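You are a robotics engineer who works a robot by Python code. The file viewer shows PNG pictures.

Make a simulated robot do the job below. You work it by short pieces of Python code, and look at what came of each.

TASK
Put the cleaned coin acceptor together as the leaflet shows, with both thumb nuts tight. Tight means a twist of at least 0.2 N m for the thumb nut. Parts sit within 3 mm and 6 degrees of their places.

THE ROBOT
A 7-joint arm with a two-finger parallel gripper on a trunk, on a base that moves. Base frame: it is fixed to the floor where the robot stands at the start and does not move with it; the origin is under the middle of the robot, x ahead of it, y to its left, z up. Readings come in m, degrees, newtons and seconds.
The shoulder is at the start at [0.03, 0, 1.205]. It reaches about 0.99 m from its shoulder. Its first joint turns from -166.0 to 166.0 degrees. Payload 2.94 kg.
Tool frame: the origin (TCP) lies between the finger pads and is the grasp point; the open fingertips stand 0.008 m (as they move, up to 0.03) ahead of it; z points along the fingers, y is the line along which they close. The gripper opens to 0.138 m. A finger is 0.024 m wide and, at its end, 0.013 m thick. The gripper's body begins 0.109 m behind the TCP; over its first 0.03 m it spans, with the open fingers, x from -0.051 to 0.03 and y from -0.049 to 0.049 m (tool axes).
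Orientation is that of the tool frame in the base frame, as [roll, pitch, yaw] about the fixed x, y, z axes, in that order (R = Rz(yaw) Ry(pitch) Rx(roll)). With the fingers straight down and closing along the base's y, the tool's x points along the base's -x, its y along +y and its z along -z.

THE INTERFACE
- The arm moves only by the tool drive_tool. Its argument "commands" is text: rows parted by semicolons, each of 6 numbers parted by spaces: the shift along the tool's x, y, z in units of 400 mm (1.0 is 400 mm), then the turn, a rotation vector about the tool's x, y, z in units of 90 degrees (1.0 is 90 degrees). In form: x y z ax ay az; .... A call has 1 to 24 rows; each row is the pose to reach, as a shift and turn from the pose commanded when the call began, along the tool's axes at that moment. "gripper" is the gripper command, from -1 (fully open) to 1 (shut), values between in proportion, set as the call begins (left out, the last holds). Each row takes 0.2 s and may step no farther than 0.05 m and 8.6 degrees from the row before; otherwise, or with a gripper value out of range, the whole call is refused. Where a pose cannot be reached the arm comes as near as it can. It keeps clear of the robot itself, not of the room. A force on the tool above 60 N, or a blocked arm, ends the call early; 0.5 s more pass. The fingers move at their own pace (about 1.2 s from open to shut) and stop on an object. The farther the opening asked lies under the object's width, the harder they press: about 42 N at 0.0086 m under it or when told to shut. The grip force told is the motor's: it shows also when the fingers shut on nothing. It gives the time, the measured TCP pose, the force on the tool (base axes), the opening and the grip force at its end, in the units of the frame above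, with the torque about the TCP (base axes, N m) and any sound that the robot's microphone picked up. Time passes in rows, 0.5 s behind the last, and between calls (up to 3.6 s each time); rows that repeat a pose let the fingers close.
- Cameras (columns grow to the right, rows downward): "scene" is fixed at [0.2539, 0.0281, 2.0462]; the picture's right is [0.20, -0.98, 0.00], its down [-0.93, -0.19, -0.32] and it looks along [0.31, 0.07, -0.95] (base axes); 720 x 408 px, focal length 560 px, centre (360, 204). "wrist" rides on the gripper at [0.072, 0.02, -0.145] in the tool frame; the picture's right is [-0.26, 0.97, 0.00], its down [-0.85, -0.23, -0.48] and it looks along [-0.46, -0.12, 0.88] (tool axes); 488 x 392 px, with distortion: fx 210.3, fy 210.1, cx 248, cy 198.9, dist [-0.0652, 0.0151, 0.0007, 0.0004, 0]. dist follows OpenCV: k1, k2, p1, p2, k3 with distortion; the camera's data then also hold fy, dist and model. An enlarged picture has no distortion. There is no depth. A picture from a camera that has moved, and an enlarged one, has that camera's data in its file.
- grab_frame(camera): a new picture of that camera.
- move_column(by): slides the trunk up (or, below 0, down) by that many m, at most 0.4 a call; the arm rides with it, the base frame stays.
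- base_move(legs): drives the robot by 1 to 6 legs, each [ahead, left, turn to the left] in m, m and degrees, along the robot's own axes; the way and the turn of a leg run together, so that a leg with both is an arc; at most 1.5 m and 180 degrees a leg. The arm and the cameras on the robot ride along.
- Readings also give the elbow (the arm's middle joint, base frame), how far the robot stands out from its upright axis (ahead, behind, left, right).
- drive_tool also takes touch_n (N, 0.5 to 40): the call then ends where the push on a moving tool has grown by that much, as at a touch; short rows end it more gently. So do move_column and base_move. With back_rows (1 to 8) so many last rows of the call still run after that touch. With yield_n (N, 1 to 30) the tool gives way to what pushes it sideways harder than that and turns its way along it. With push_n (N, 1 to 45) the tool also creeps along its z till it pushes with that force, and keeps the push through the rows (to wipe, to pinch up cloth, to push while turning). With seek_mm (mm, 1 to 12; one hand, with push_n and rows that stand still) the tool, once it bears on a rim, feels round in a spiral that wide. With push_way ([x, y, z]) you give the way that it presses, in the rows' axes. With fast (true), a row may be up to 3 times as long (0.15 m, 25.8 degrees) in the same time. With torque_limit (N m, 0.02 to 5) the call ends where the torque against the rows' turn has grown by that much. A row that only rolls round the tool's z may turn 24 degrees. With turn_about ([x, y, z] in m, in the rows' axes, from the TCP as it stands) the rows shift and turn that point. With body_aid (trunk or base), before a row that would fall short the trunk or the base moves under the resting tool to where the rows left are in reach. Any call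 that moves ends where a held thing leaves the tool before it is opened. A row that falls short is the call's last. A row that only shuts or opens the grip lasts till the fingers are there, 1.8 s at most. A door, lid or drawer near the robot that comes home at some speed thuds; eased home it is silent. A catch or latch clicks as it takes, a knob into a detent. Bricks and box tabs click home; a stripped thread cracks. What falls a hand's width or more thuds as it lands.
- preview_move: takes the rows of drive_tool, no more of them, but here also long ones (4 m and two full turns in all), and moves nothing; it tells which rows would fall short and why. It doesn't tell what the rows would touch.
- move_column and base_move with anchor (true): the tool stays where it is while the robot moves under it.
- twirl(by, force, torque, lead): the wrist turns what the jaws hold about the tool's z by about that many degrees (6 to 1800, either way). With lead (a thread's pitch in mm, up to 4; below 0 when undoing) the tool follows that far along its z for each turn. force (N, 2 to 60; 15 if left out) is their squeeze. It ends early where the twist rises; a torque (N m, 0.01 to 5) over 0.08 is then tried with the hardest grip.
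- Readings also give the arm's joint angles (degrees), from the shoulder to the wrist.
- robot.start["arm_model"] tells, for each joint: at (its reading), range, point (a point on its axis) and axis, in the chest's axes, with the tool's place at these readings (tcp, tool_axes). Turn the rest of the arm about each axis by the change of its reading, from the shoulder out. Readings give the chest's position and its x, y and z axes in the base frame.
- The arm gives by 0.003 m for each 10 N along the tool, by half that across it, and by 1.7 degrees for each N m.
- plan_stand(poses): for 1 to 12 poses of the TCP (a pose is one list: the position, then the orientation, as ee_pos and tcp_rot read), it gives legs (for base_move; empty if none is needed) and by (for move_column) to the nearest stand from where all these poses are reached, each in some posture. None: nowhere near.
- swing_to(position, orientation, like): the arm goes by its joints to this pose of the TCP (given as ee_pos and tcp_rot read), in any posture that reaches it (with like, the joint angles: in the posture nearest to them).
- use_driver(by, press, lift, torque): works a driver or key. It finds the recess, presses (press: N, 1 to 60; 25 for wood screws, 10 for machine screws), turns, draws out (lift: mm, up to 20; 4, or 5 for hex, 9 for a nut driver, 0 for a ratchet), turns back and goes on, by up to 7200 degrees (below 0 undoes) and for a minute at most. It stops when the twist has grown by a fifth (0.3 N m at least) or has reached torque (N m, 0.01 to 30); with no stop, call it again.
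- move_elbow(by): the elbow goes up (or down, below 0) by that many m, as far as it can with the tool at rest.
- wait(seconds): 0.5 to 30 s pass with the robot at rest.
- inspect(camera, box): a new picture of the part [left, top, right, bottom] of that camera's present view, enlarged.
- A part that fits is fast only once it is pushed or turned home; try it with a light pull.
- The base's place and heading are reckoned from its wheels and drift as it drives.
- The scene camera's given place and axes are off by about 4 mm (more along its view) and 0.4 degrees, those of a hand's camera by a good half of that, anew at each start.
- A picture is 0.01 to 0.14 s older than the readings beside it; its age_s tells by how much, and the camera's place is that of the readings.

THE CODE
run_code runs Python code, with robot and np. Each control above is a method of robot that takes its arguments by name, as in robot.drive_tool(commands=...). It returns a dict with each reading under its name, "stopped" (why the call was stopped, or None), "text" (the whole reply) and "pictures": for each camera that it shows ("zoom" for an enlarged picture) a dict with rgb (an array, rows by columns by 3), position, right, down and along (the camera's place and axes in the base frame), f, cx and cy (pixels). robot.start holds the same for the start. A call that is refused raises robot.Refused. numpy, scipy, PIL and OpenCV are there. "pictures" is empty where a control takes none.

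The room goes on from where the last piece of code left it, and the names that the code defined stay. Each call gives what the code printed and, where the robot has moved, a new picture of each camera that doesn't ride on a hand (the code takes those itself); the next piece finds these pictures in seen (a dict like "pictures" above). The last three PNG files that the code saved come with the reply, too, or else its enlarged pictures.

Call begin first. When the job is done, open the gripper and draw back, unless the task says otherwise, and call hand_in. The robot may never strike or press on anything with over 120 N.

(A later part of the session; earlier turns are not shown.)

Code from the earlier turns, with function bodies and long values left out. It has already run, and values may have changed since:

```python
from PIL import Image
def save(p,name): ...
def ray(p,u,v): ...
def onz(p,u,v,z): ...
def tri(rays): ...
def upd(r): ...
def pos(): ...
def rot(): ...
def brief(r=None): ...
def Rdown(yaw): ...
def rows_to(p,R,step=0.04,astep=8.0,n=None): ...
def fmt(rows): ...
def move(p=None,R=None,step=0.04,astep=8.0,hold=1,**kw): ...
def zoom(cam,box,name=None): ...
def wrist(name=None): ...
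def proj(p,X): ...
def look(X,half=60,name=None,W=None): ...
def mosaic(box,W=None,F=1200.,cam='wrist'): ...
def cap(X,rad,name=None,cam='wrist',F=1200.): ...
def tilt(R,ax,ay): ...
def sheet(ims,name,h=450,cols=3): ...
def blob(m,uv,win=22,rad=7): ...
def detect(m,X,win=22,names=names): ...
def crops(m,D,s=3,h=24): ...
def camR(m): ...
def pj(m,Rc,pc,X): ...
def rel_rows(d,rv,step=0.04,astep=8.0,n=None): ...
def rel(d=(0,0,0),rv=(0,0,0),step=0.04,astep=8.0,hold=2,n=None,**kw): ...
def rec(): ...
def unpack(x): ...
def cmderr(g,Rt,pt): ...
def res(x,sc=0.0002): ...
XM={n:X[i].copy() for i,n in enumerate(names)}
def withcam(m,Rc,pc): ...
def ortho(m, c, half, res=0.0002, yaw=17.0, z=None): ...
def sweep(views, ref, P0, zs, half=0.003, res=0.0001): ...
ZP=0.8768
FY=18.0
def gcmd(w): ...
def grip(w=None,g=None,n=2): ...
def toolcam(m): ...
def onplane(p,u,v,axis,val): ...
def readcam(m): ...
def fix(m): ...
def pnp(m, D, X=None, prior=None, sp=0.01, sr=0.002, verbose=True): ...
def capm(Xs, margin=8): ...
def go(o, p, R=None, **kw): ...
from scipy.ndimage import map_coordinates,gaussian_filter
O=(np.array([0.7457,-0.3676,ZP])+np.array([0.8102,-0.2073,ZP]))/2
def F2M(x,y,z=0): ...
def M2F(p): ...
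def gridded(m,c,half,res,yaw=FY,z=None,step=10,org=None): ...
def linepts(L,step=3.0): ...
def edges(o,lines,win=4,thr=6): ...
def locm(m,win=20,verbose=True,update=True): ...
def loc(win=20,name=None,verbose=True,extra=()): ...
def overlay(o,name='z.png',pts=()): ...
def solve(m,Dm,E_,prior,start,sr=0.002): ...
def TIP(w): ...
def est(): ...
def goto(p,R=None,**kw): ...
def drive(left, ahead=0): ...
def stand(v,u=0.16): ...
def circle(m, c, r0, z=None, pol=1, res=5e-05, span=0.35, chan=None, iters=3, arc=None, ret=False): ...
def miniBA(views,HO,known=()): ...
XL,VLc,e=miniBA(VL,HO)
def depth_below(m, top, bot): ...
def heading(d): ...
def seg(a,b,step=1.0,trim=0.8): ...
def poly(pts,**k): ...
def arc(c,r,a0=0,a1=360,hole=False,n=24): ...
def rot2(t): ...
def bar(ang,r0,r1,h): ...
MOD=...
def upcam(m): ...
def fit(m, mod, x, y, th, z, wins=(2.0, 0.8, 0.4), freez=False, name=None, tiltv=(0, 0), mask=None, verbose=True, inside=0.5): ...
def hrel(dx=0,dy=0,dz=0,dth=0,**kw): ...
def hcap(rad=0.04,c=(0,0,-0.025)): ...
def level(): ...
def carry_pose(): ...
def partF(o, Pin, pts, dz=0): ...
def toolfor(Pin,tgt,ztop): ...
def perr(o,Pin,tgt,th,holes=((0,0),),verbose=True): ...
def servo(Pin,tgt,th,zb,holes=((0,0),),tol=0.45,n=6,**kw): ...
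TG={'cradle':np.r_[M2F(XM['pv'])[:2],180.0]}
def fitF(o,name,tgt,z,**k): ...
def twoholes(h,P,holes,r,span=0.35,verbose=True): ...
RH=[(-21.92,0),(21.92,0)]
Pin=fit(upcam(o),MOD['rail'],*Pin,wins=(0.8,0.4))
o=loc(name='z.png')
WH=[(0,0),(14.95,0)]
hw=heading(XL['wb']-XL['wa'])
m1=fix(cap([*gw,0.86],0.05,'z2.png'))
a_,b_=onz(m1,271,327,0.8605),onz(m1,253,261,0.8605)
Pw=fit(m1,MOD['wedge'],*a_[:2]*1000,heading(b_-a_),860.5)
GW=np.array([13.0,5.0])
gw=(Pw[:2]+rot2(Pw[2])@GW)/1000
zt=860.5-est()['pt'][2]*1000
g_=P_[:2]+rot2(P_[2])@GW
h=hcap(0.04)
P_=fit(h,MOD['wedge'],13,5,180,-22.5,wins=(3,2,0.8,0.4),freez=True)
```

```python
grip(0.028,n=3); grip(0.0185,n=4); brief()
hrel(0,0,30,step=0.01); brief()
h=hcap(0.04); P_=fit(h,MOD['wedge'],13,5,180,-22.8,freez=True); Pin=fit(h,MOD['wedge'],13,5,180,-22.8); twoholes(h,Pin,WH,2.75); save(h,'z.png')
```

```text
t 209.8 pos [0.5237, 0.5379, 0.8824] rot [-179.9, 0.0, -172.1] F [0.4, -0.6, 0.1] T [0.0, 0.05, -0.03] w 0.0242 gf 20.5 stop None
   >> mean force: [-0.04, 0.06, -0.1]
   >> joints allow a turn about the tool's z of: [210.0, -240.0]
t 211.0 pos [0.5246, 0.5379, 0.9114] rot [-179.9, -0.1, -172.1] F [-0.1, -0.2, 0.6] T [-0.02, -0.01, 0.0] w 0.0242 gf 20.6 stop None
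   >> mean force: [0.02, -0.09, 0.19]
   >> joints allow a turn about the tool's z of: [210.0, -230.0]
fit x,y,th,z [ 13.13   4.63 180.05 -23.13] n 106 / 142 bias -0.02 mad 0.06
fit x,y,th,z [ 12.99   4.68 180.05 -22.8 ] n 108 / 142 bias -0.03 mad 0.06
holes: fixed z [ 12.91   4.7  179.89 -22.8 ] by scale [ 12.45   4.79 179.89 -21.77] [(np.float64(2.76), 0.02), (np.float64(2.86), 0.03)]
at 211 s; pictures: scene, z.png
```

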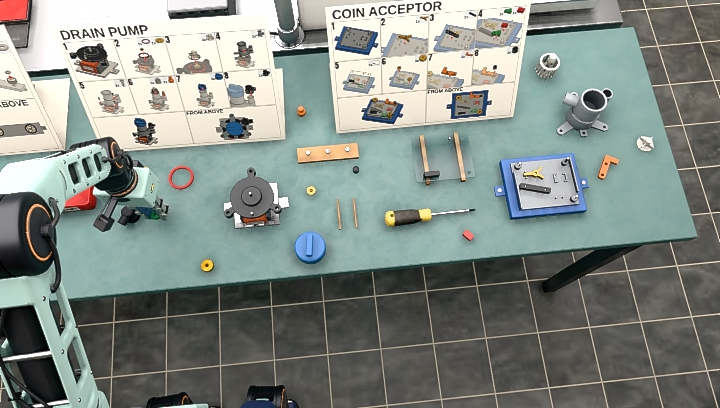

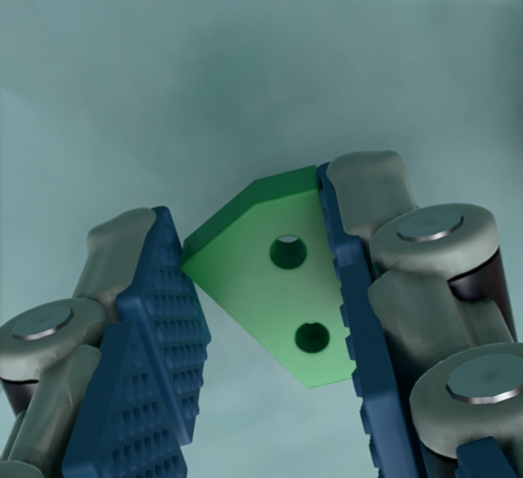

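```python
carry_pose(); stand(-0.47,0.165)
goto([0.775,-0.29,0.985],Rdown(FY)); o=loc(35)
w1,w2=M2F(XM['w1']),M2F(XM['w2']); TG['wedge']=np.r_[w2[:2],heading(w1-w2)]; print(TG['wedge'])
p,R=toolfor(Pin,TG['wedge'],60); go(o,p,R); o=loc()
o=servo(Pin,TG['wedge'],10.3,28,WH,tol=1.5)
Pin=fit(upcam(o),MOD['wedge'],*Pin,wins=(0.8,0.4))
o=servo(Pin,TG['wedge'],10.3,12,WH,tol=0.6,n=4); brief(); overlay(o)
```

```text
base [0.2951, -0.4013, 17.3] None
loc pins ['w1', 'w2', 'r1', 'r2', 's1', 'A', 'B'] edges (189, 190) tcp(F) [  1.56  -3.72 106.04] lean/yaw [ 0.02 -0.22  0.07]
[ 15.7397 -37.6514  -0.0695]
loc pins ['w1', 'r1', 'L'] edges (170, 176) tcp(F) [ 28.47 -33.95  84.58] lean/yaw [ -0.02  -0.08 -89.88]
loc pins ['L'] edges (167, 175) tcp(F) [ 27.93 -32.61  60.04] lean/yaw [ -0.08  -0.08 -89.72]
   hole err [[-0.87, 0.39], [-0.87, 0.34]] ang -0.16 bottom z [26.96 26.94]
fit x,y,th,z [ 12.95   4.63 179.89 -22.8 ] n 116 / 142 bias -0.04 mad 0.05
loc pins ['s1', 'L'] edges (174, 182) tcp(F) [ 28.69 -32.67  46.02] lean/yaw [ -0.15  -0.05 -90.29]
   hole err [[-0.0, 0.2], [-0.0, 0.27]] ang 0.25 bottom z [12.94 12.93]
t 226.2 pos [0.7572, -0.3238, 0.9232] rot [179.8, 0.0, -71.7] F [-0.3, 0.2, -0.5] T [-0.05, 0.02, 0.02] w 0.0242 gf 20.8 stop None
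   >> mean force: [0.23, -0.34, -0.21]
   >> joints allow a turn about the tool's z of: [320.0, -130.0]
at 226 s; pictures: scene, z.png
```

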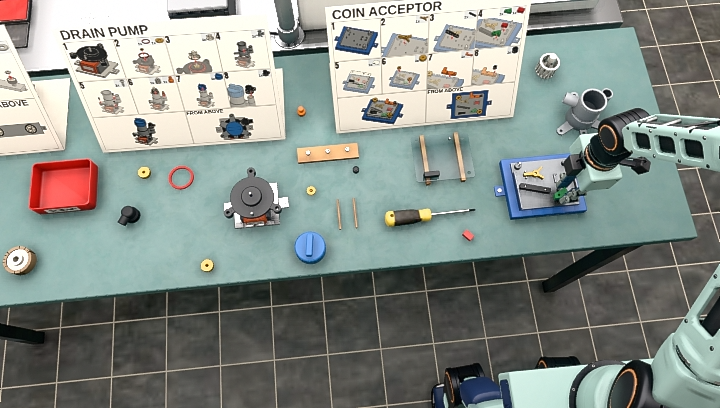

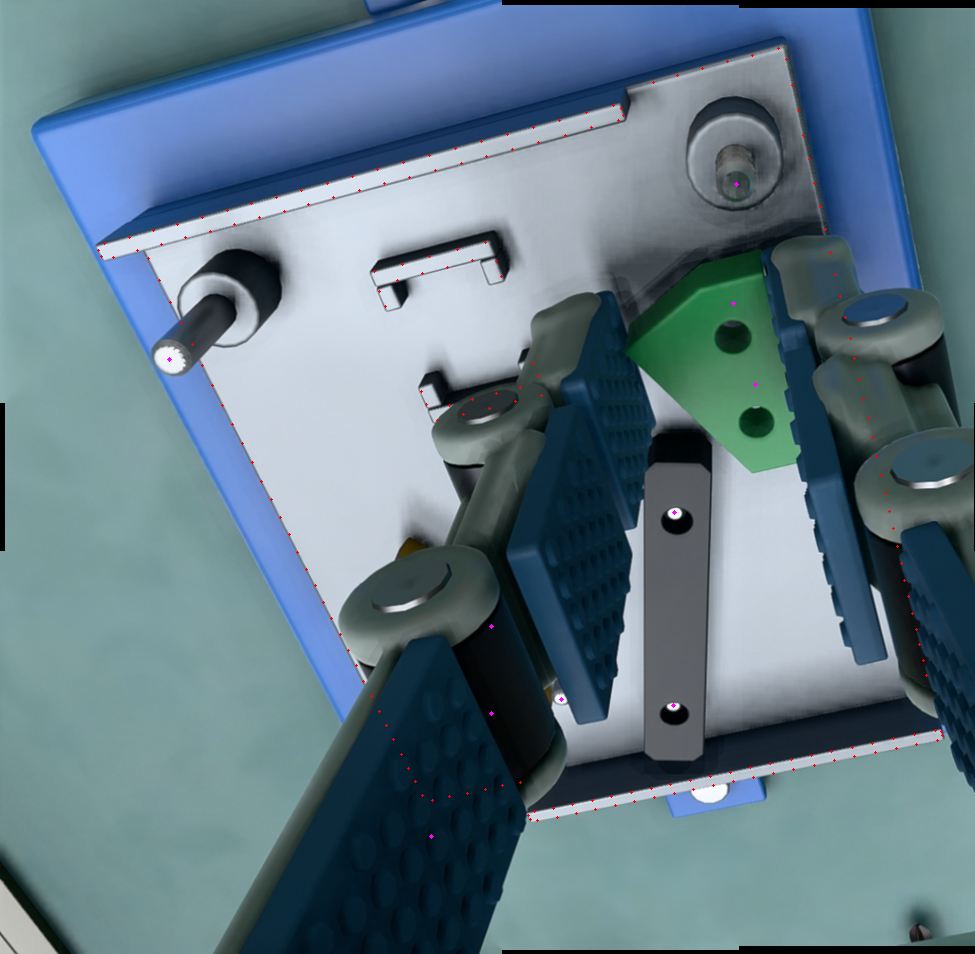

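```python
r=hrel(0,0,-14.5,step=0.001,hold=0,touch_n=4); upd(robot.wait(seconds=0.5)); brief()
o=loc(name='z.png'); P_=fit(upcam(o),MOD['wedge'],*Pin,wins=(0.8,0.4)); perr(o,P_,TG['wedge'],10.3,WH)
```

```text
STOPPED: stopped in row 14: the force on the tool changed by as much as was asked; the commanded pose now lies on the row's line, as far along as the tool got
t 230.1 pos [0.757, -0.3256, 0.91] rot [179.8, 0.0, -71.7] F [-0.4, -0.1, 0.8] T [-0.02, 0.0, 0.02] w 0.0242 gf 20.6 stop None
   >> mean force: [-0.05, -0.01, 0.44]
loc pins ['w1', 'w2', 'L'] edges (174, 175) tcp(F) [ 29.17 -33.45  33.81] lean/yaw [ -0.08  -0.11 -90.29]
fit x,y,th,z [ 12.94   4.63 179.87 -22.8 ] n 117 / 142 bias -0.03 mad 0.05
   hole err [[0.45, -0.54], [0.45, -0.48]] ang 0.23 bottom z [0.74 0.71]
at 230 s; pictures: scene, z.png
```

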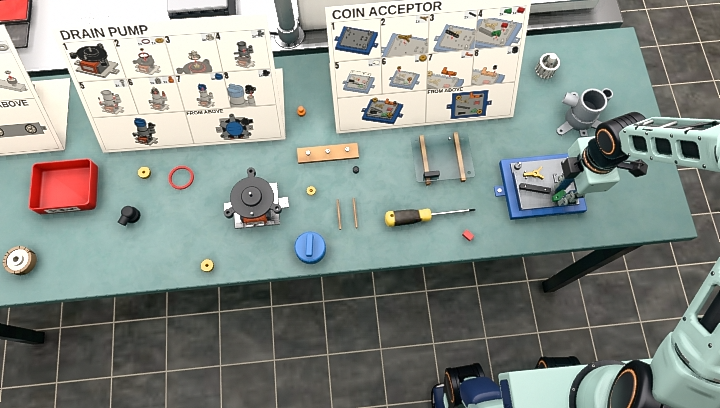

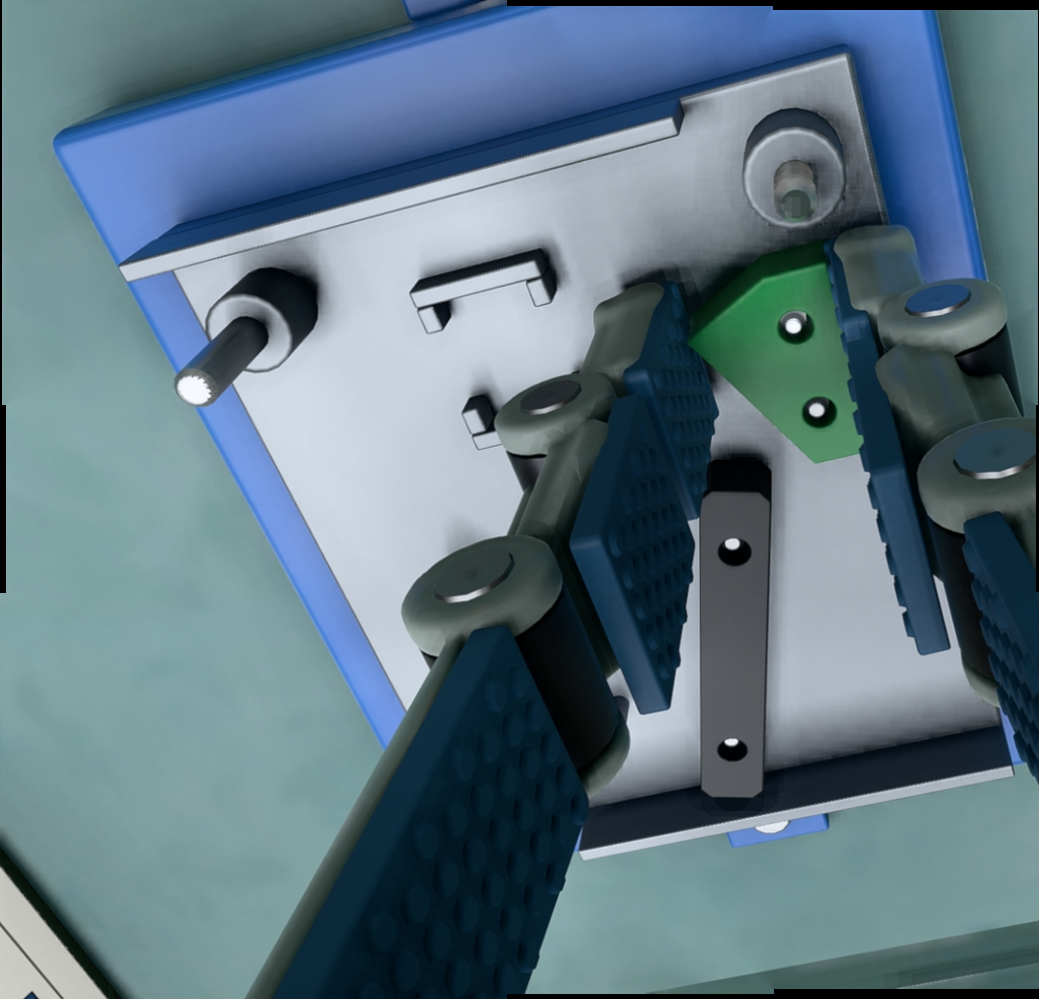

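```python
grip(0.0285,n=4); brief()
hrel(0,0,15,step=0.004); hrel(0,0,45,step=0.02); grip(0.09,n=3)
o=loc(name='z.png'); fitF(o,'wedge',TG['wedge'],10.3,freez=True)
e=est(); goto([*e['pt'][:2],1.0])
VR=[]; CR=np.array([0.624,-0.138,0.86])
for yaw in (100,20,-60):
    goto([CR[0],CR[1],0.99],Rdown(yaw)); goto([CR[0],CR[1],0.94],Rdown(yaw)); VR.append(fix(cap(CR,0.04)))
sheet([gridded(m,CR,0.03,0.0001,17,step=5) for m in VR],'sheet.png',600,3)
```

```text
t 231.5 pos [0.757, -0.3256, 0.91] rot [179.8, 0.0, -71.7] F [-0.2, 0.3, -0.1] T [0.02, -0.02, -0.01] w 0.0284 gf 0.1 stop None
   >> mean force: [-0.14, 0.2, 0.04]
   >> joints allow a turn about the tool's z of: [320.0, -130.0]
loc pins ['w1', 'w2', 'r1', 's1', 's2', 'pv', 'A', 'B', 'L'] edges (218, 224) tcp(F) [ 28.09 -33.19  93.81] lean/yaw [ -0.03  -0.05 -90.3 ]
wedge off by [ 0.8  -0.67] ang 0.3 top z 11.8
at 246 s; pictures: scene, z.png, sheet.png
```

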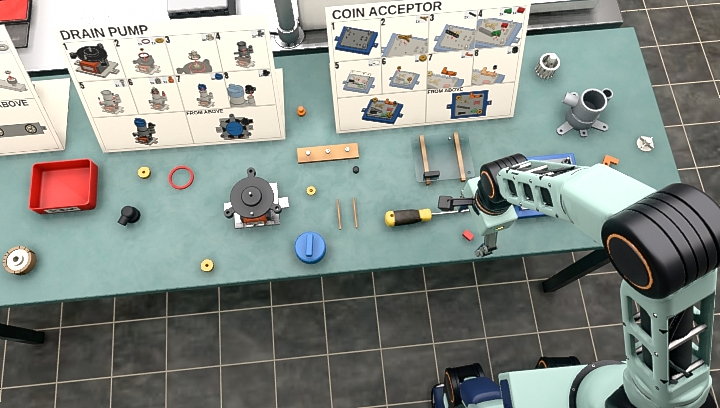

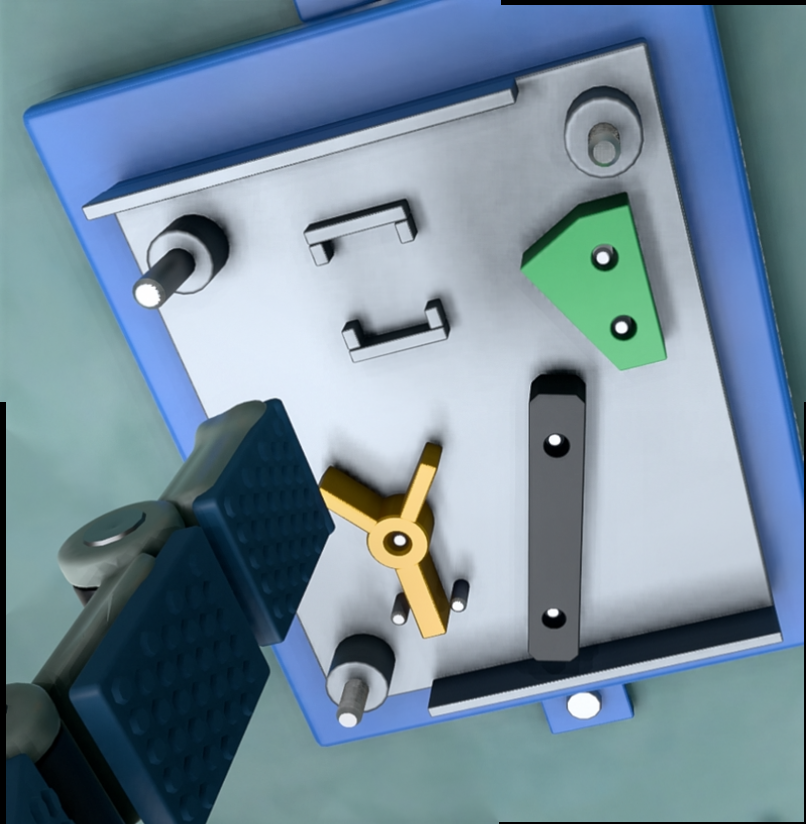

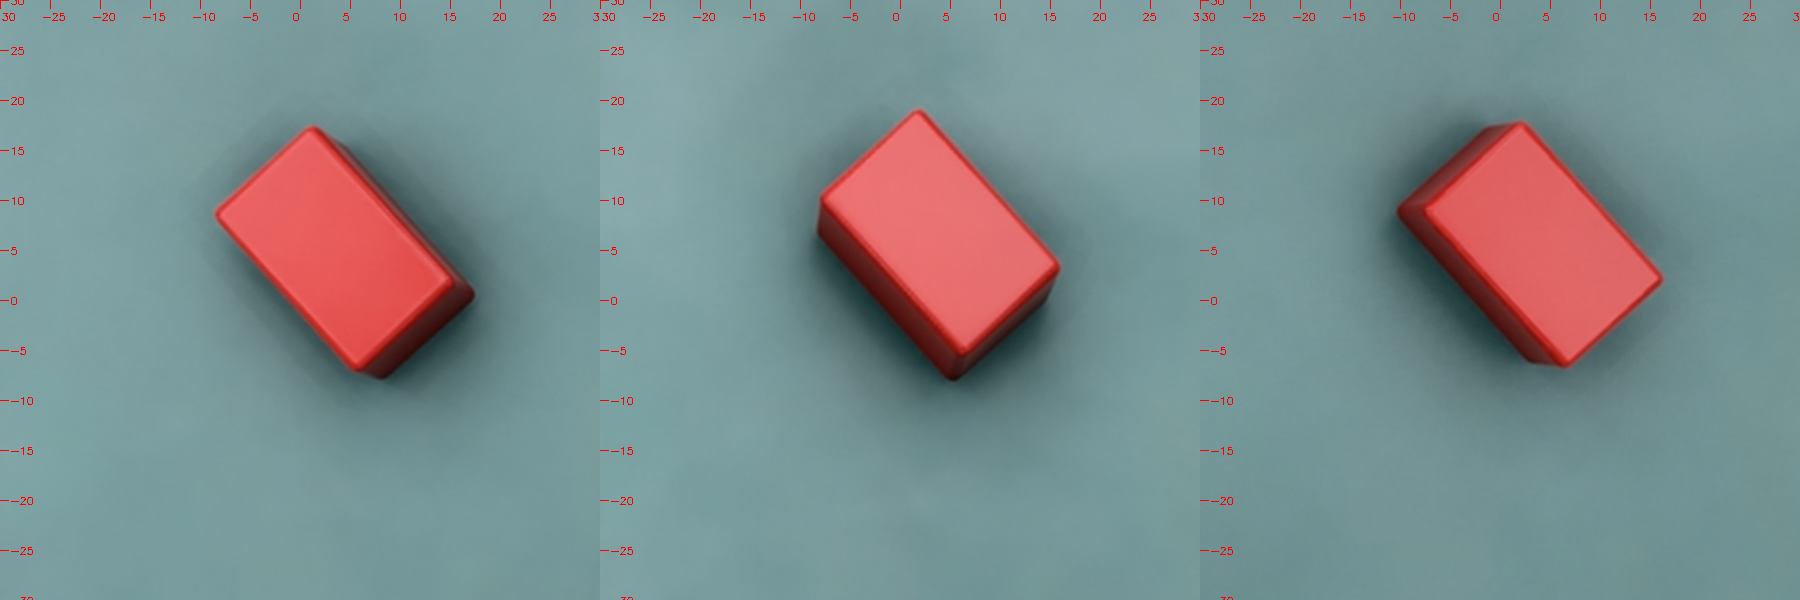

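```python
def rect(a,b,**k): return poly([(-a,-b),(a,-b),(a,b),(-a,b)],**k)
fr=ortho(VR[0],CR,0.03,0.0001,17)[1]
print(depth_below(VR[0],fr(456,281),fr(475,295)),depth_below(VR[1],fr(363,355),fr(353,381)),depth_below(VR[2],fr(224,209),fr(196,211)))
MOD['mag']=rect(10.2,6.2,trim=1.2)
c0=(fr(313,126)+fr(358,372))/2; h0=heading(fr(313,126)-fr(456,281))
Ps=[fit(m,MOD['mag'],*c0[:2]*1000,h0,860,wins=(3,2,0.8,0.4),inside=0.8) for m in VR]
print(tri([ray(m,*proj(m,np.r_[P[:2],P[3]]/1000)) for m,P in zip(VR,Ps)]))
def profile(m,P,axis,L=14):
    s_=np.arange(-L,L,0.05); pts=np.zeros((len(s_),2)); pts[:,axis]=s_
    q=np.c_[pts@rot2(P[2]).T+P[:2],np.full(len(s_),P[3])]/1000; uv=proj(m,q)
    return s_,np.stack([map_coordinates(m['rgb'][...,c].astype(float),[uv[:,1],uv[:,0]],order=1) for c in range(3)],-1)
for m,P in zip(VR,Ps):
    for ax in(0,1):
        s_,pr=profile(m,P,ax,16); red=(pr[:,0]-pr[:,1])>12; top=pr[:,1]>0.7*pr[len(s_)//2,1]; i=len(s_)//2
        lo=i-np.argmin(top[i::-1]); hi=i+np.argmin(top[i:])
        print(ax,'red',s_[red][[0,-1]].round(2),'flat',s_[[lo,hi]].round(2))
```

```text
(np.float64(0.009133082486847854), np.float64(0.00028537353886980507)) (np.float64(0.009566326773928546), np.float64(5.4106241270604495e-05)) (np.float64(0.009931264823026531), np.float64(4.451601854134124e-05))
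fit x,y,th,z [ 630.29 -139.05   59.14  860.  ] n 32 / 64 bias 0.08 mad 0.08
fit x,y,th,z [ 631.84 -139.85   59.41  860.  ] n 38 / 64 bias 0.01 mad 0.03
fit x,y,th,z [ 630.65 -140.61   59.48  860.  ] n 41 / 64 bias 0.03 mad 0.04
(array([ 0.6304, -0.1398,  0.8629]), [0.00032475609963373084, 0.0003745537775799298, 0.00019719063859302067])
0 red [-13.8  10.3] flat [-10.75   0.  ]
1 red [-7.7  7. ] flat [-6.45  6.35]
0 red [-12.1  11. ] flat [-10.15  10.35]
1 red [-6.95  9.5 ] flat [-6.3  6.2]
0 red [-10.95  12.7 ] flat [-10.25  10.6 ]
1 red [-6.95  9.1 ] flat [-6.3   6.25]
at 246 s; pictures: none, as the robot has not moved
```

```python
MOD['mag']=rect(10.28,6.27,trim=1.2)
grip(0.036,n=3); goto([0.6307,-0.1398,0.90],Rdown(59.4-90),step=0.02); brief()
h=hcap(0.03,(0,0,-0.04)); zt=861-est()['pt'][2]*1000
P_=fit(h,MOD['mag'],0,0,90,zt,wins=(3,2,0.8,0.4),inside=0.8)
hrel(P_[0]+0.5,P_[1],zt+25,P_[2]-90,step=0.004,touch_n=5)
r=hrel(0,0,-10,step=0.0007,hold=0,touch_n=2.5); upd(robot.wait(seconds=0.5)); brief(); print(est()['pt'])
h=hcap(0.03); P_=fit(h,MOD['mag'],0,0,90,-20.3,wins=(3,2,0.8,0.4),inside=0.8); fit(h,MOD['mag'],*P_,inside=0.8,freez=True,name='z.png')
H0=h; PH0=P_
```

```text
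t 248.9 pos [0.6306, -0.1401, 0.9005] rot [180.0, -0.2, 149.4] F [0.2, -0.5, 0.1] T [-0.03, -0.02, 0.01] w 0.0367 gf 0.4 stop None
   >> mean force: [0.15, 0.08, -0.26]
   >> joints allow a turn about the tool's z of: [160.0, -300.0]
fit x,y,th,z [  0.11  -0.85  90.63 -39.86] n 53 / 64 bias -0.08 mad 0.09
STOPPED: stopped in row 10: the force on the tool changed by as much as was asked; the commanded pose now lies on the row's line, as far along as the tool got
t 253.4 pos [0.6309, -0.1399, 0.88] rot [-180.0, -0.1, 150.3] F [0.4, 0.2, 0.3] T [0.02, -0.01, 0.01] w 0.0367 gf 0.0 stop None
   >> mean force: [-0.3, 0.24, 0.32]
[ 0.6313 -0.1411  0.8804]
fit x,y,th,z [ -0.81   0.06  89.14 -20.3 ] n 45 / 64 bias -0.01 mad 0.05
fit x,y,th,z [ -0.27  -0.11  89.09 -21.45] n 42 / 64 bias -0.00 mad 0.03
at 253 s; pictures: scene, z.png
```

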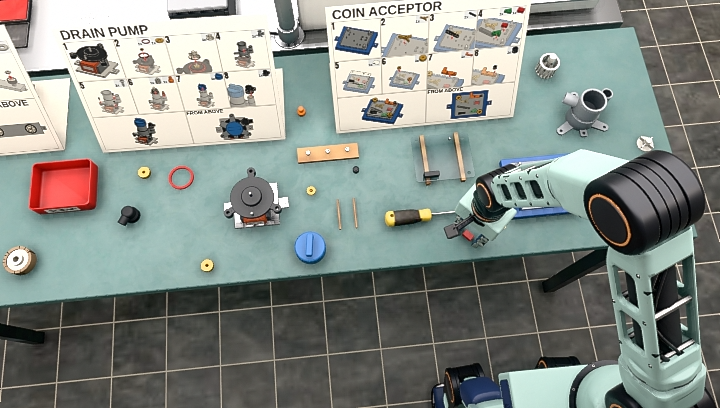

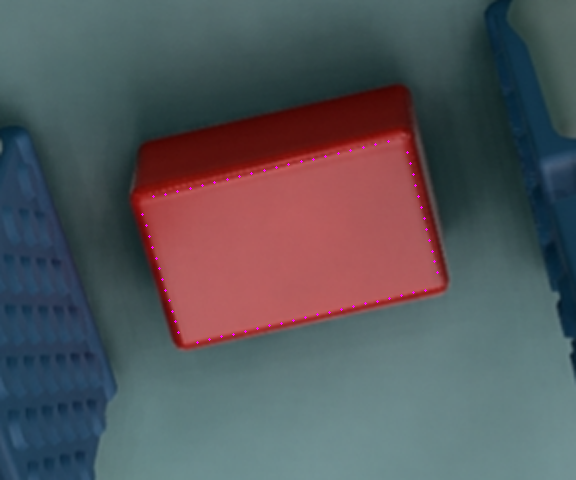

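```python
hrel(0,0,4.8,-0.7); grip(0.026,n=3); grip(0.017,n=4); brief()
h=hcap(0.03); P_=fit(h,MOD['mag'],0,0,90,-25.3,wins=(2,0.8,0.4),inside=0.8)
hrel(0,0,30,step=0.01); brief()
h=hcap(0.03); Pin=fit(h,MOD['mag'],*P_,inside=0.8,name='z.png')
```

```text
t 256.3 pos [0.6301, -0.1406, 0.8841] rot [-180.0, -0.3, 149.5] F [0.0, 0.1, -0.1] T [-0.01, 0.0, -0.01] w 0.022 gf 20.0 stop None
   >> mean force: [-0.12, 0.1, -0.05]
   >> joints allow a turn about the tool's z of: [160.0, -300.0]
fit x,y,th,z [  0.16   0.09  90.52 -25.3 ] n 35 / 64 bias 0.01 mad 0.05
t 257.4 pos [0.631, -0.1415, 0.914] rot [-180.0, -0.3, 149.5] F [-0.2, -0.4, 0.9] T [0.01, 0.05, 0.01] w 0.022 gf 20.1 stop None
   >> mean force: [0.0, -0.29, 0.08]
   >> joints allow a turn about the tool's z of: [160.0, -300.0]
fit x,y,th,z [  0.27   0.11  90.61 -25.3 ] n 31 / 64 bias -0.00 mad 0.05
at 257 s; pictures: scene, z.png
```

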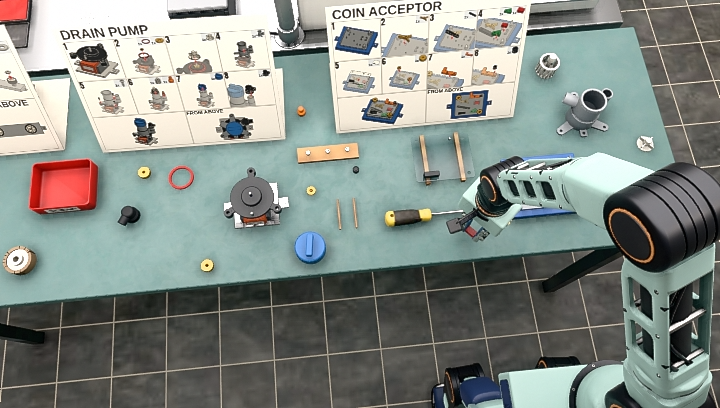

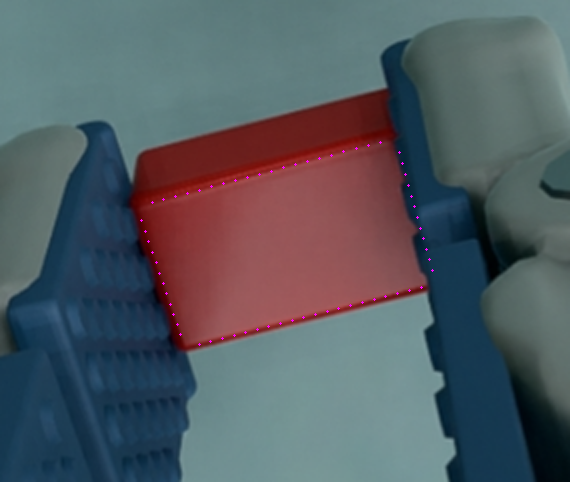

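```python
Pin=np.array([0.27,0.0,90.2,-25.3])
e=est(); goto([*e['pt'][:2],0.99]); goto([0.755,-0.28,0.99],Rdown(FY)); o=loc(30)
t_=np.array([-32,-42,180.]); p,R=toolfor(Pin,t_,40); go(o,p,R); o=loc()
p,R=toolfor(Pin,t_,14); go(o,p,R,step=0.01,touch_n=5); o=loc()
r=hrel(0,0,-7,step=0.0005,hold=0,touch_n=2.5); upd(robot.wait(seconds=0.5)); brief(); o=loc(name='z.png')
zb=-M2F(o['pt'])[2]; print('bottom in hand',zb)
h=upcam(o)
for yy in(-6,-2,2,6):
    s_,pr=profile(h,np.array([0,yy,0,zb+0.35]),0,14); red=(pr[:,0]-pr[:,1])>10
    s2_,pr2=profile(h,np.array([0,yy,0,zb+9.8]),0,14); red2=(pr2[:,0]-pr2[:,1])>10
    print(yy,'near bottom',s_[red][0].round(2),'far top',s2_[red2][-1].round(2))
hrel(0,0,45,step=0.01)
```

```text
loc pins ['w1', 'w2', 'r1', 'r2', 'A'] edges (182, 182) tcp(F) [-15.32 -23.1  114.17] lean/yaw [ 0.49 -0.43 -0.04]
loc pins ['w1', 'w2', 'pv'] edges (112, 130) tcp(F) [-33.05 -41.82  64.71] lean/yaw [0.14 0.05 0.05]
loc pins ['s2', 'pv', 'A'] edges (102, 110) tcp(F) [-30.42 -42.82  40.11] lean/yaw [-0.39  0.13  0.31]
STOPPED: stopped in row 9: the force on the tool changed by as much as was asked; the commanded pose now lies on the row's line, as far along as the tool got
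t 265.6 pos [0.7294, -0.2718, 0.9134] rot [179.6, -0.1, -162.3] F [-0.1, 0.2, 0.7] T [0.0, -0.01, -0.01] w 0.022 gf 20.0 stop None
   >> mean force: [0.06, 0.1, 0.11]
loc pins ['s2'] edges (106, 131) tcp(F) [-30.45 -42.51  36.25] lean/yaw [-0.3   0.08  0.37]
bottom in hand -36.25058301217165
-6 near bottom -8.0 far top 7.65
-2 near bottom -10.5 far top 7.65
2 near bottom -10.65 far top 7.65
6 near bottom -10.5 far top 7.65
at 267 s; pictures: scene, z.png
```

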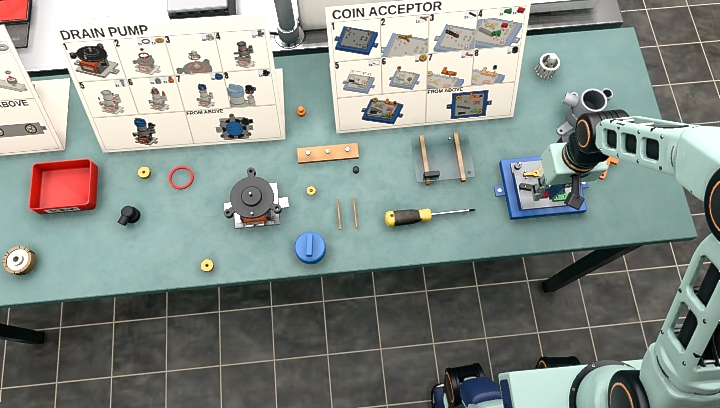

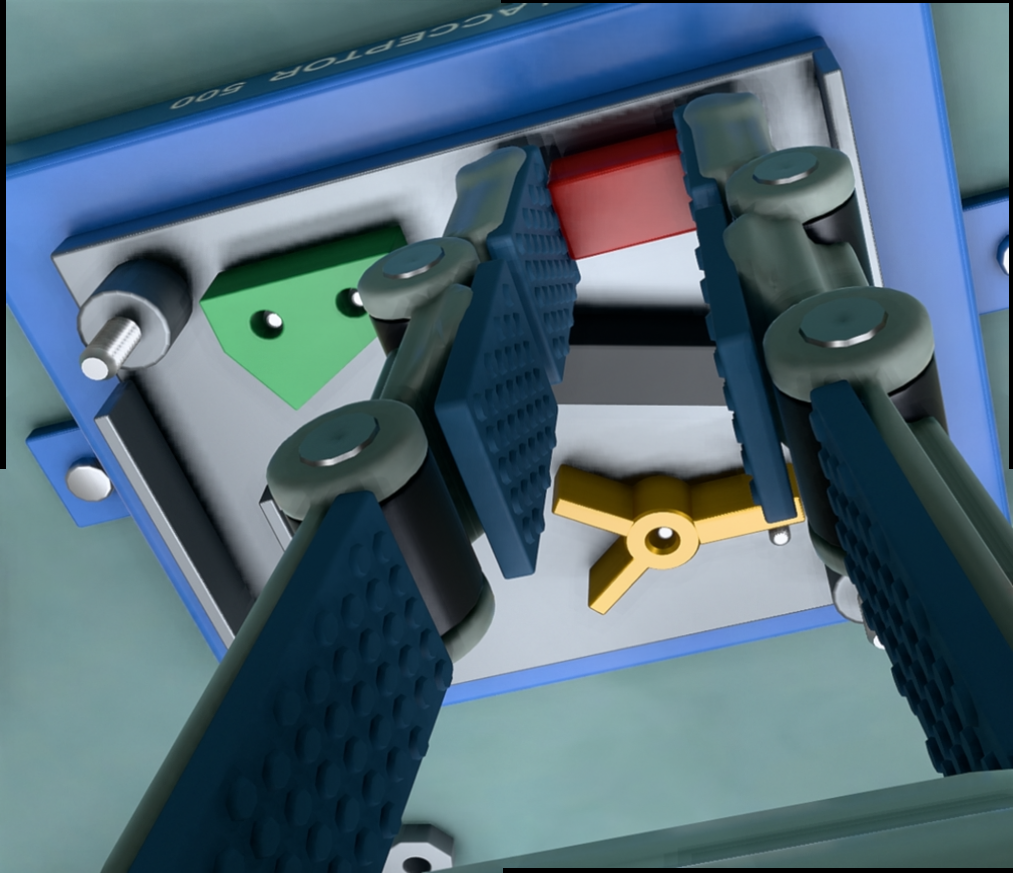

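```python
Pin=np.array([0.42,0.0,90.2,-25.7]); TG['mag']=np.array([35.78,8.06,180.]); MH=[(-11,0),(11,0)]
o=loc(); p,R=toolfor(Pin,TG['mag'],46); go(o,p,R); o=loc()
o=servo(Pin,TG['mag'],10,18,MH,tol=1.2)
o=servo(Pin,TG['mag'],10,8.5,MH,tol=0.4,n=5); brief(); overlay(o); print(o['err'])
h=upcam(o)
for yy in(-6,-2,2,6):
    s_,pr=profile(h,np.array([0,yy,0,-35.7+0.35]),0,14); red=(pr[:,0]-pr[:,1])>15
    s2_,pr2=profile(h,np.array([0,yy,0,-25.9]),0,14); red2=(pr2[:,0]-pr2[:,1])>15
    print(yy,'near bottom',s_[red][0].round(2),'far top',s2_[red2][-1].round(2))
```

```text
loc pins ['w2', 'pv', 'A'] edges (107, 116) tcp(F) [-29.58 -42.84  80.85] lean/yaw [-0.39  0.15  0.34]
loc pins ['w1', 'w2', 'r1', 'r2', 's1', 's2', 'pv', 'A', 'B', 'L'] edges (186, 186) tcp(F) [35.85  9.54 69.81] lean/yaw [-0.48  0.22  0.33]
loc pins ['w1', 'w2', 'r1', 'r2', 's1', 's2', 'pv', 'A', 'B'] edges (163, 164) tcp(F) [35.43  6.16 53.41] lean/yaw [0.12 0.21 0.28]
   hole err [[-0.28, -1.62], [-0.28, -1.59]] ang -0.08 bottom z [17.73 17.69]
loc pins ['w1', 'w2', 'r1', 'r2', 's1', 's2', 'pv', 'A', 'B'] edges (167, 167) tcp(F) [35.69  7.74 55.3 ] lean/yaw [ 0.16 -0.33 -0.21]
   hole err [[0.01, 0.39], [0.01, 0.23]] ang 0.41 bottom z [19.63 19.57]
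loc pins ['w1', 'w2', 'r1', 'r2', 's1', 's2', 'pv', 'A', 'B', 'L'] edges (167, 167) tcp(F) [35.65  8.06 54.13] lean/yaw [0.14 0.13 0.31]
   hole err [[-0.05, 0.31], [-0.05, 0.35]] ang -0.11 bottom z [18.46 18.4 ]
loc pins ['w1', 'w2', 'r1', 'r2', 's1', 's2', 'pv', 'A', 'B'] edges (163, 163) tcp(F) [35.44  6.62 43.02] lean/yaw [0.15 0.15 0.3 ]
   hole err [[-0.25, -1.14], [-0.25, -1.1]] ang -0.10 bottom z [7.35 7.29]
loc pins ['w1', 'w2', 'r1', 'r2', 's1', 's2', 'pv', 'A', 'B'] edges (165, 169) tcp(F) [35.52  8.82 44.9 ] lean/yaw [-0.29 -0.41  0.31]
   hole err [[-0.44, 1.41], [-0.44, 1.46]] ang -0.11 bottom z [9.15 9.26]
loc pins ['w1', 'r1', 'r2', 's1', 's2', 'pv', 'A', 'B'] edges (164, 165) tcp(F) [36.33  7.87 44.81] lean/yaw [0.21 0.18 0.29]
   hole err [[0.69, 0.1], [0.69, 0.13]] ang -0.09 bottom z [9.15 9.07]
loc pins ['w1', 'w2', 'r1', 'r2', 's1', 's2', 'pv', 'A', 'B'] edges (162, 163) tcp(F) [36.08  7.83 43.91] lean/yaw [-0.33  0.12  0.31]
   hole err [[0.09, 0.1], [0.09, 0.14]] ang -0.11 bottom z [8.14 8.27]
t 273.2 pos [0.7981, -0.3196, 0.9202] rot [179.5, -0.1, -162.3] F [-0.7, 0.7, -0.1] T [0.02, -0.03, -0.02] w 0.022 gf 20.9 stop None
   >> mean force: [0.62, 0.25, -0.04]
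   >> joints allow a turn about the tool's z of: [230.0, -210.0]
{'w1': 0.7, 'w2': 0.7, 'r1': 0.4, 'r2': 0.4, 's1': 0.1, 's2': 0.1, 'pv': 0.2, 'A': 0.0, 'B': 0.1}
-6 near bottom -6.75 far top 7.3
-2 near bottom -6.8 far top 7.3
2 near bottom -6.75 far top 7.3
6 near bottom -6.75 far top 7.25
at 273 s; pictures: scene, z.png
```

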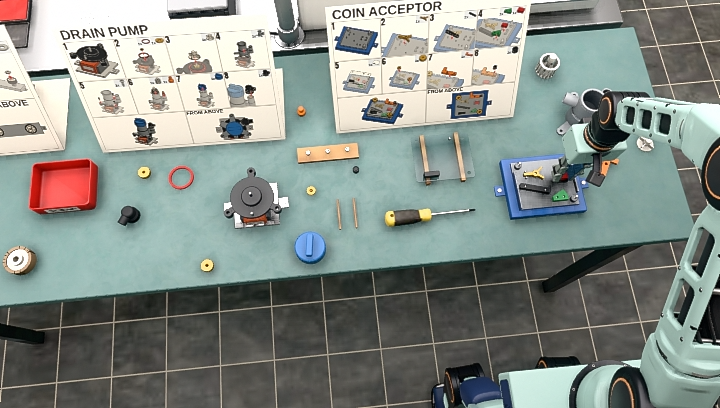

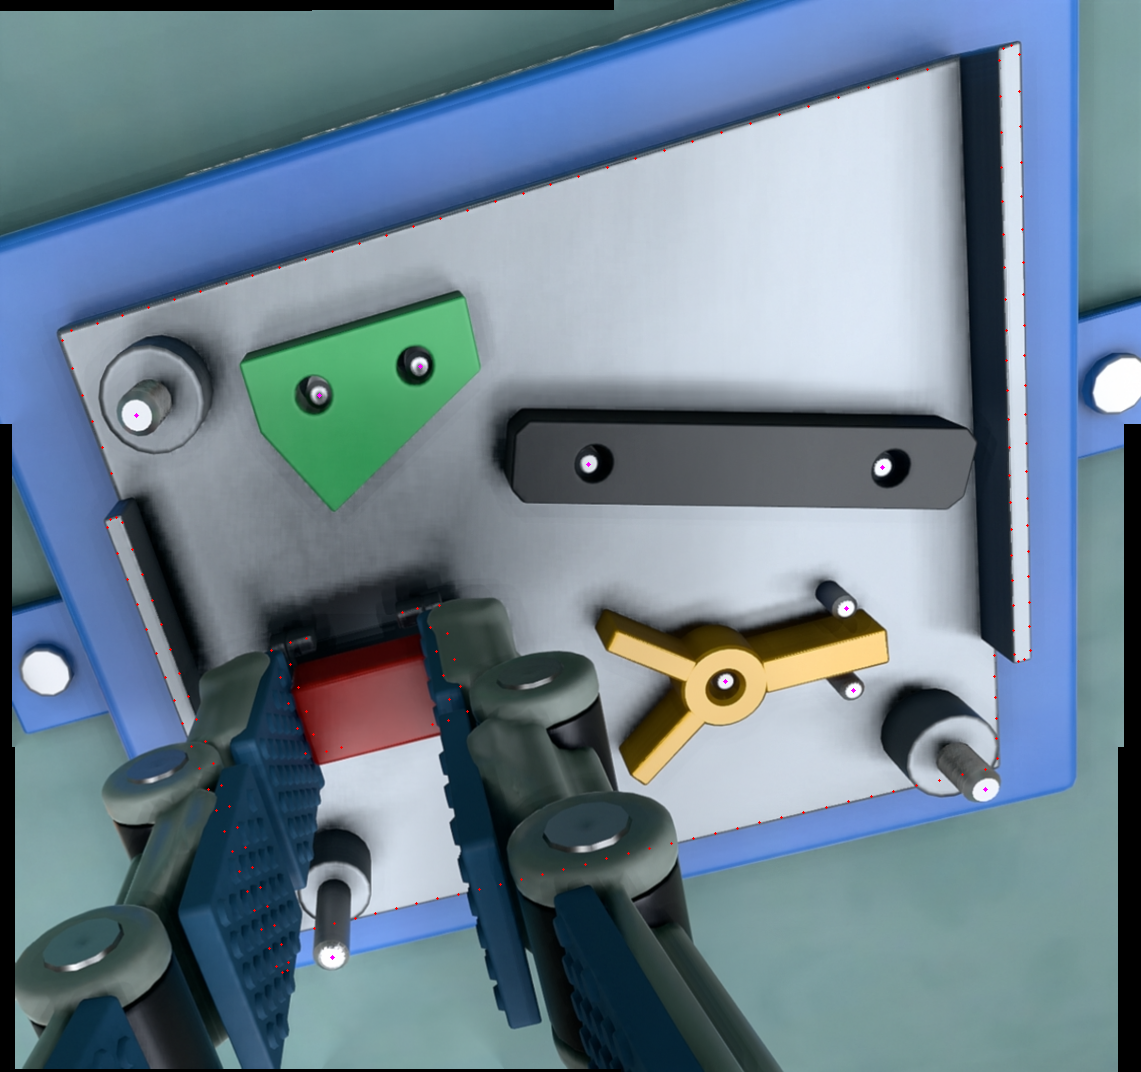

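```python
Pin[0]=0.3
r=hrel(0,0,-10,step=0.0007,hold=0,touch_n=3.5); upd(robot.wait(seconds=0.5)); brief()
o=loc(name='z.png'); perr(o,Pin,TG['mag'],10,MH)
```

```text
STOPPED: stopped in row 15: the force on the tool changed by as much as was asked; the commanded pose now lies on the row's line, as far along as the tool got
t 277.4 pos [0.7971, -0.3185, 0.9122] rot [179.5, -0.1, -162.3] F [0.7, 0.2, -0.2] T [0.01, -0.01, -0.02] w 0.022 gf 20.1 stop None
   >> mean force: [0.15, -0.03, 0.21]
loc pins ['r1', 'r2', 's1', 's2', 'pv', 'A', 'B'] edges (166, 168) tcp(F) [35.8   7.42 36.38] lean/yaw [-0.35  0.03  0.29]
   hole err [[-0.19, -0.37], [-0.19, -0.34]] ang -0.09 bottom z [0.61 0.74]
at 277 s; pictures: scene, z.png
```

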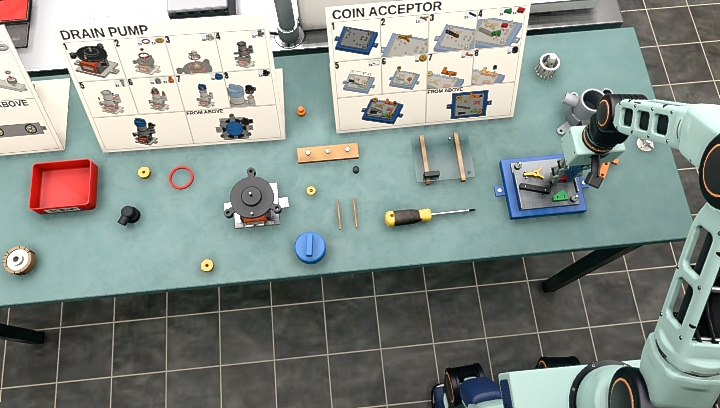

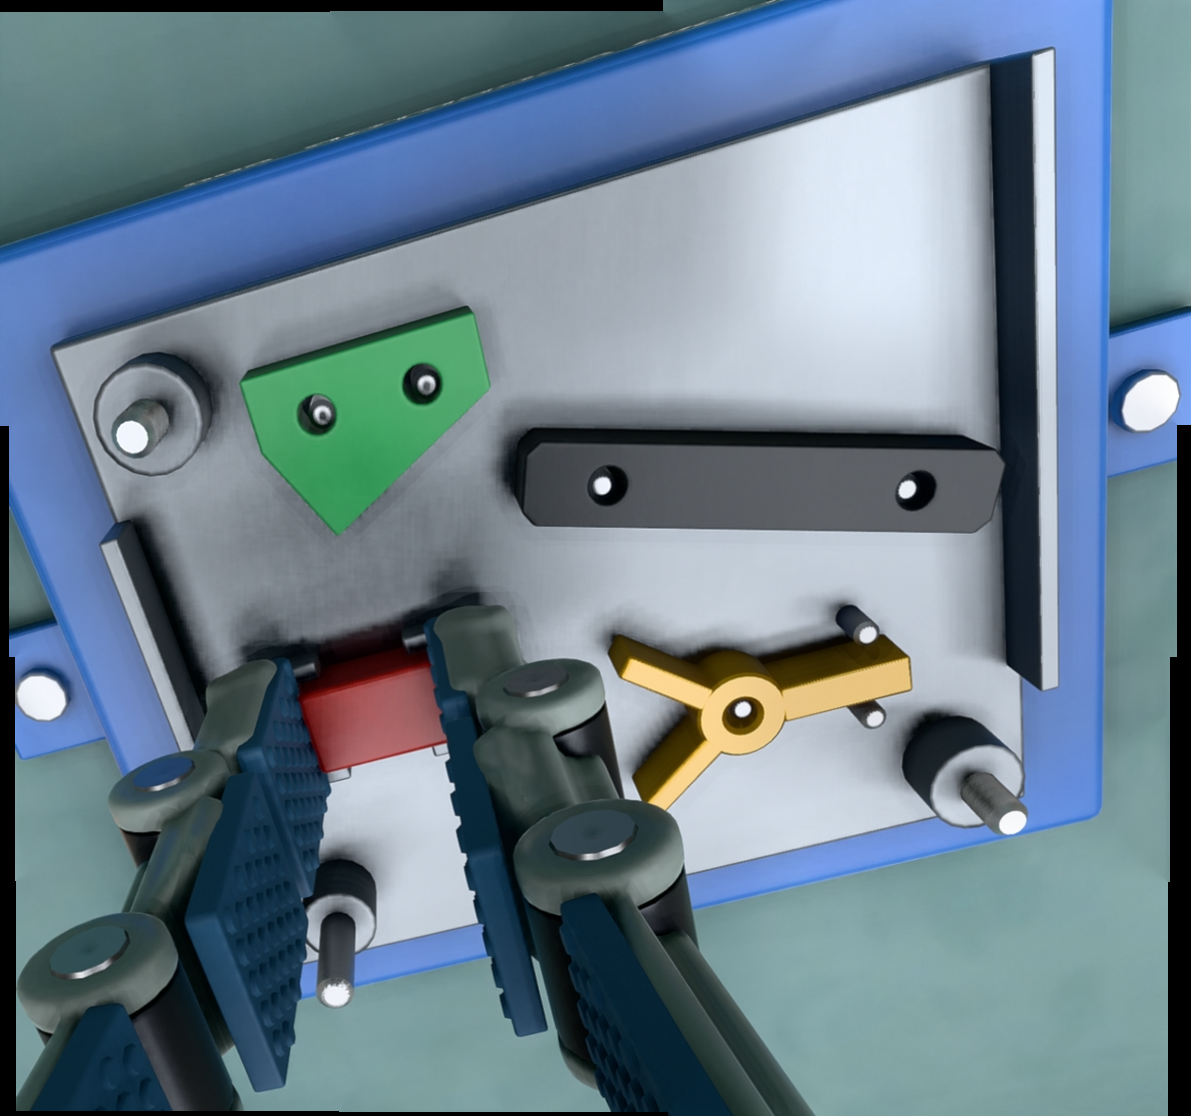

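```python
grip(0.0258,n=4); brief()
hrel(0,0,15,step=0.004); hrel(0,0,45,step=0.02); grip(0.138,n=3)
VC=[]; o=loc()
for yaw in (18,95,-60):
    go(o,F2M(0,0,85),Rdown(yaw)); o=loc(); VC.append(o)
def check(views,name,z=10.3,**k):
    rays=[]; angs=[]
    for o in views:
        c=F2M(*TG[name][:2],z)*1000; P=fit(o,MOD[name],c[0],c[1],FY-90+TG[name][2],c[2],verbose=False,**k)
        rays.append(ray(o,*proj(o,np.r_[P[:2],P[3]]/1000))); angs.append(P[2]-(FY-90+TG[name][2]))
    X,e=tri(rays); q=M2F(X); print(name,'off',(q[:2]-TG[name][:2]).round(2),'top z %.2f'%q[2],'ang',np.round(angs,1),'res',np.round(np.array(e)*1000,2))
for n in('cradle','rail','wedge'): check(VC,n)
check(VC,'mag',inside=0.8)
Image.fromarray(gridded(VC[0],O,0.075,0.00018,FY,ZP+0.0103)).save('z.png')
```

```text
t 278.5 pos [0.7971, -0.3187, 0.9124] rot [179.5, -0.1, -162.3] F [0.3, 0.2, 0.8] T [-0.03, -0.01, 0.0] w 0.0265 gf 0.7 stop None
   >> mean force: [0.22, -0.37, 0.33]
   >> joints allow a turn about the tool's z of: [230.0, -210.0]
loc pins ['w1', 'w2', 'r1', 'r2', 's1', 's2', 'pv', 'A', 'L'] edges (231, 231) tcp(F) [36.06  7.48 96.46] lean/yaw [-0.31  0.05  0.31]
loc pins ['w1', 'w2', 'r1', 'r2', 's1', 's2', 'pv', 'A', 'B', 'L'] edges (240, 243) tcp(F) [-0.12 -0.52 84.23] lean/yaw [ 0.23  0.04 -0.23]
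loc pins ['w1', 'w2', 'r1', 'r2', 's1', 's2', 'pv', 'A', 'B', 'L'] edges (240, 241) tcp(F) [ 0.02  0.05 85.5 ] lean/yaw [  0.33  -0.09 -76.92]
loc pins ['r1', 'r2', 's1', 's2', 'pv', 'A', 'B', 'L'] edges (240, 241) tcp(F) [ 1.37  0.42 85.61] lean/yaw [ 0.1   0.18 78.01]
cradle off [ 0.61 -0.03] top z 11.11 ang [-0.   0.1  0.2] res [0.03 0.01 0.04]
rail off [-0.48 -0.28] top z 11.15 ang [-0.2 -0.2 -0.3] res [0.04 0.2  0.24]
wedge off [ 0.62 -0.55] top z 11.29 ang [-0.   0.1  0. ] res [0.03 0.   0.03]
mag off [-0.37 -0.3 ] top z 10.68 ang [0.3 0.9 0.5] res [0.17 0.11 0.13]
at 291 s; pictures: scene, z.png
```

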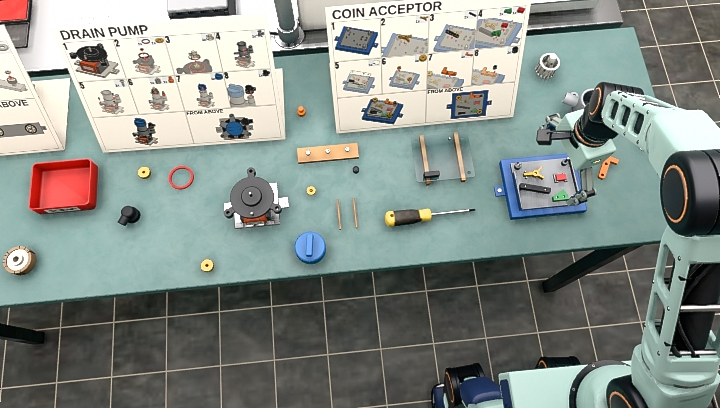

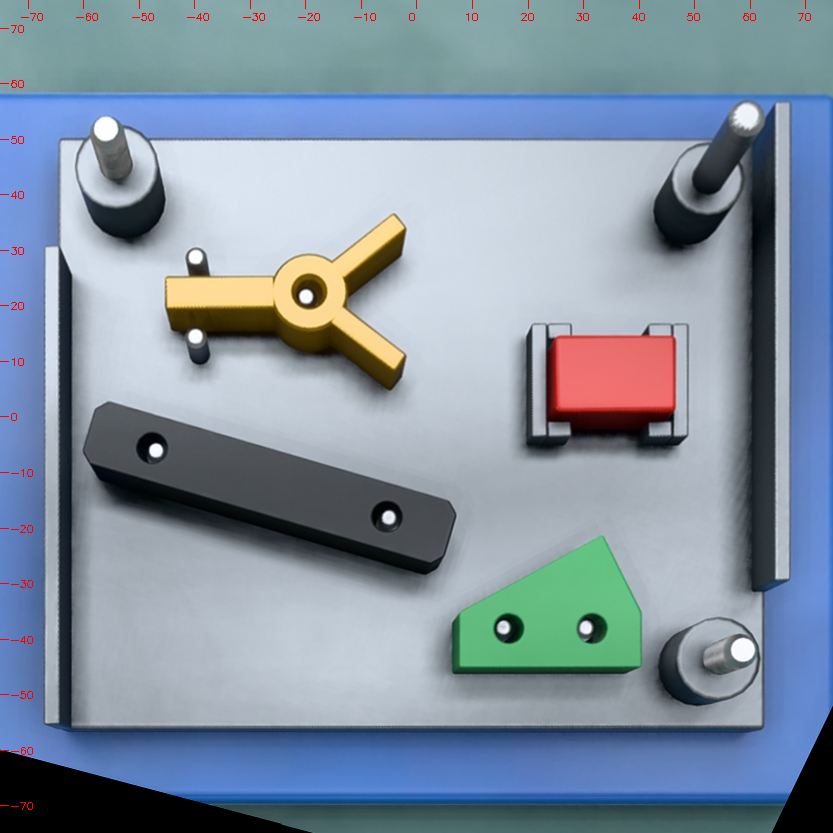

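```python
grip(0.11,n=3); e=est(); goto([*e['pt'][:2],1.0],Rdown(17))
CC=np.array([0.794,-0.055,0.865]); VK=[]
for yaw,p in ((17,[0.785,-0.058,0.975]),(75,[0.775,-0.058,0.975]),(-45,[0.775,-0.058,0.975])):
    goto(p,Rdown(yaw)); brief(); VK.append(fix(cap(CC,0.10)))
goto([0.765,-0.058,0.985],Rdown(17))
Image.fromarray(gridded(VK[0],CC,0.09,0.0002,17)).save('z.png')
sheet([gridded(m,CC,0.09,0.0002,17) for m in VK[1:]],'sheet.png',900,2)
```

```text
t 296.1 pos [0.7834, -0.0598, 0.9767] rot [180.0, 0.0, -163.1] F [0.1, 0.0, 0.6] T [0.04, 0.03, -0.03] w 0.1101 gf 0.1 stop None
   >> mean force: [0.25, 0.61, -0.28]
   >> joints allow a turn about the tool's z of: [190.0, -230.0]
t 298.1 pos [0.777, -0.0572, 0.9745] rot [-179.8, 0.0, -104.8] F [0.6, -0.1, 0.8] T [0.0, 0.0, 0.02] w 0.1101 gf 0.1 stop None
   >> mean force: [-0.58, -0.22, -0.17]
   >> joints allow a turn about the tool's z of: [250.0, -170.0]
t 302.0 pos [0.7761, -0.0591, 0.9762] rot [179.9, -0.1, 135.0] F [-0.6, 0.2, -0.2] T [0.0, 0.0, -0.03] w 0.1101 gf 0.1 stop None
   >> mean force: [0.02, 0.15, -0.18]
   >> joints allow a turn about the tool's z of: [130.0, -290.0]
at 304 s; pictures: scene, z.png, sheet.png
```

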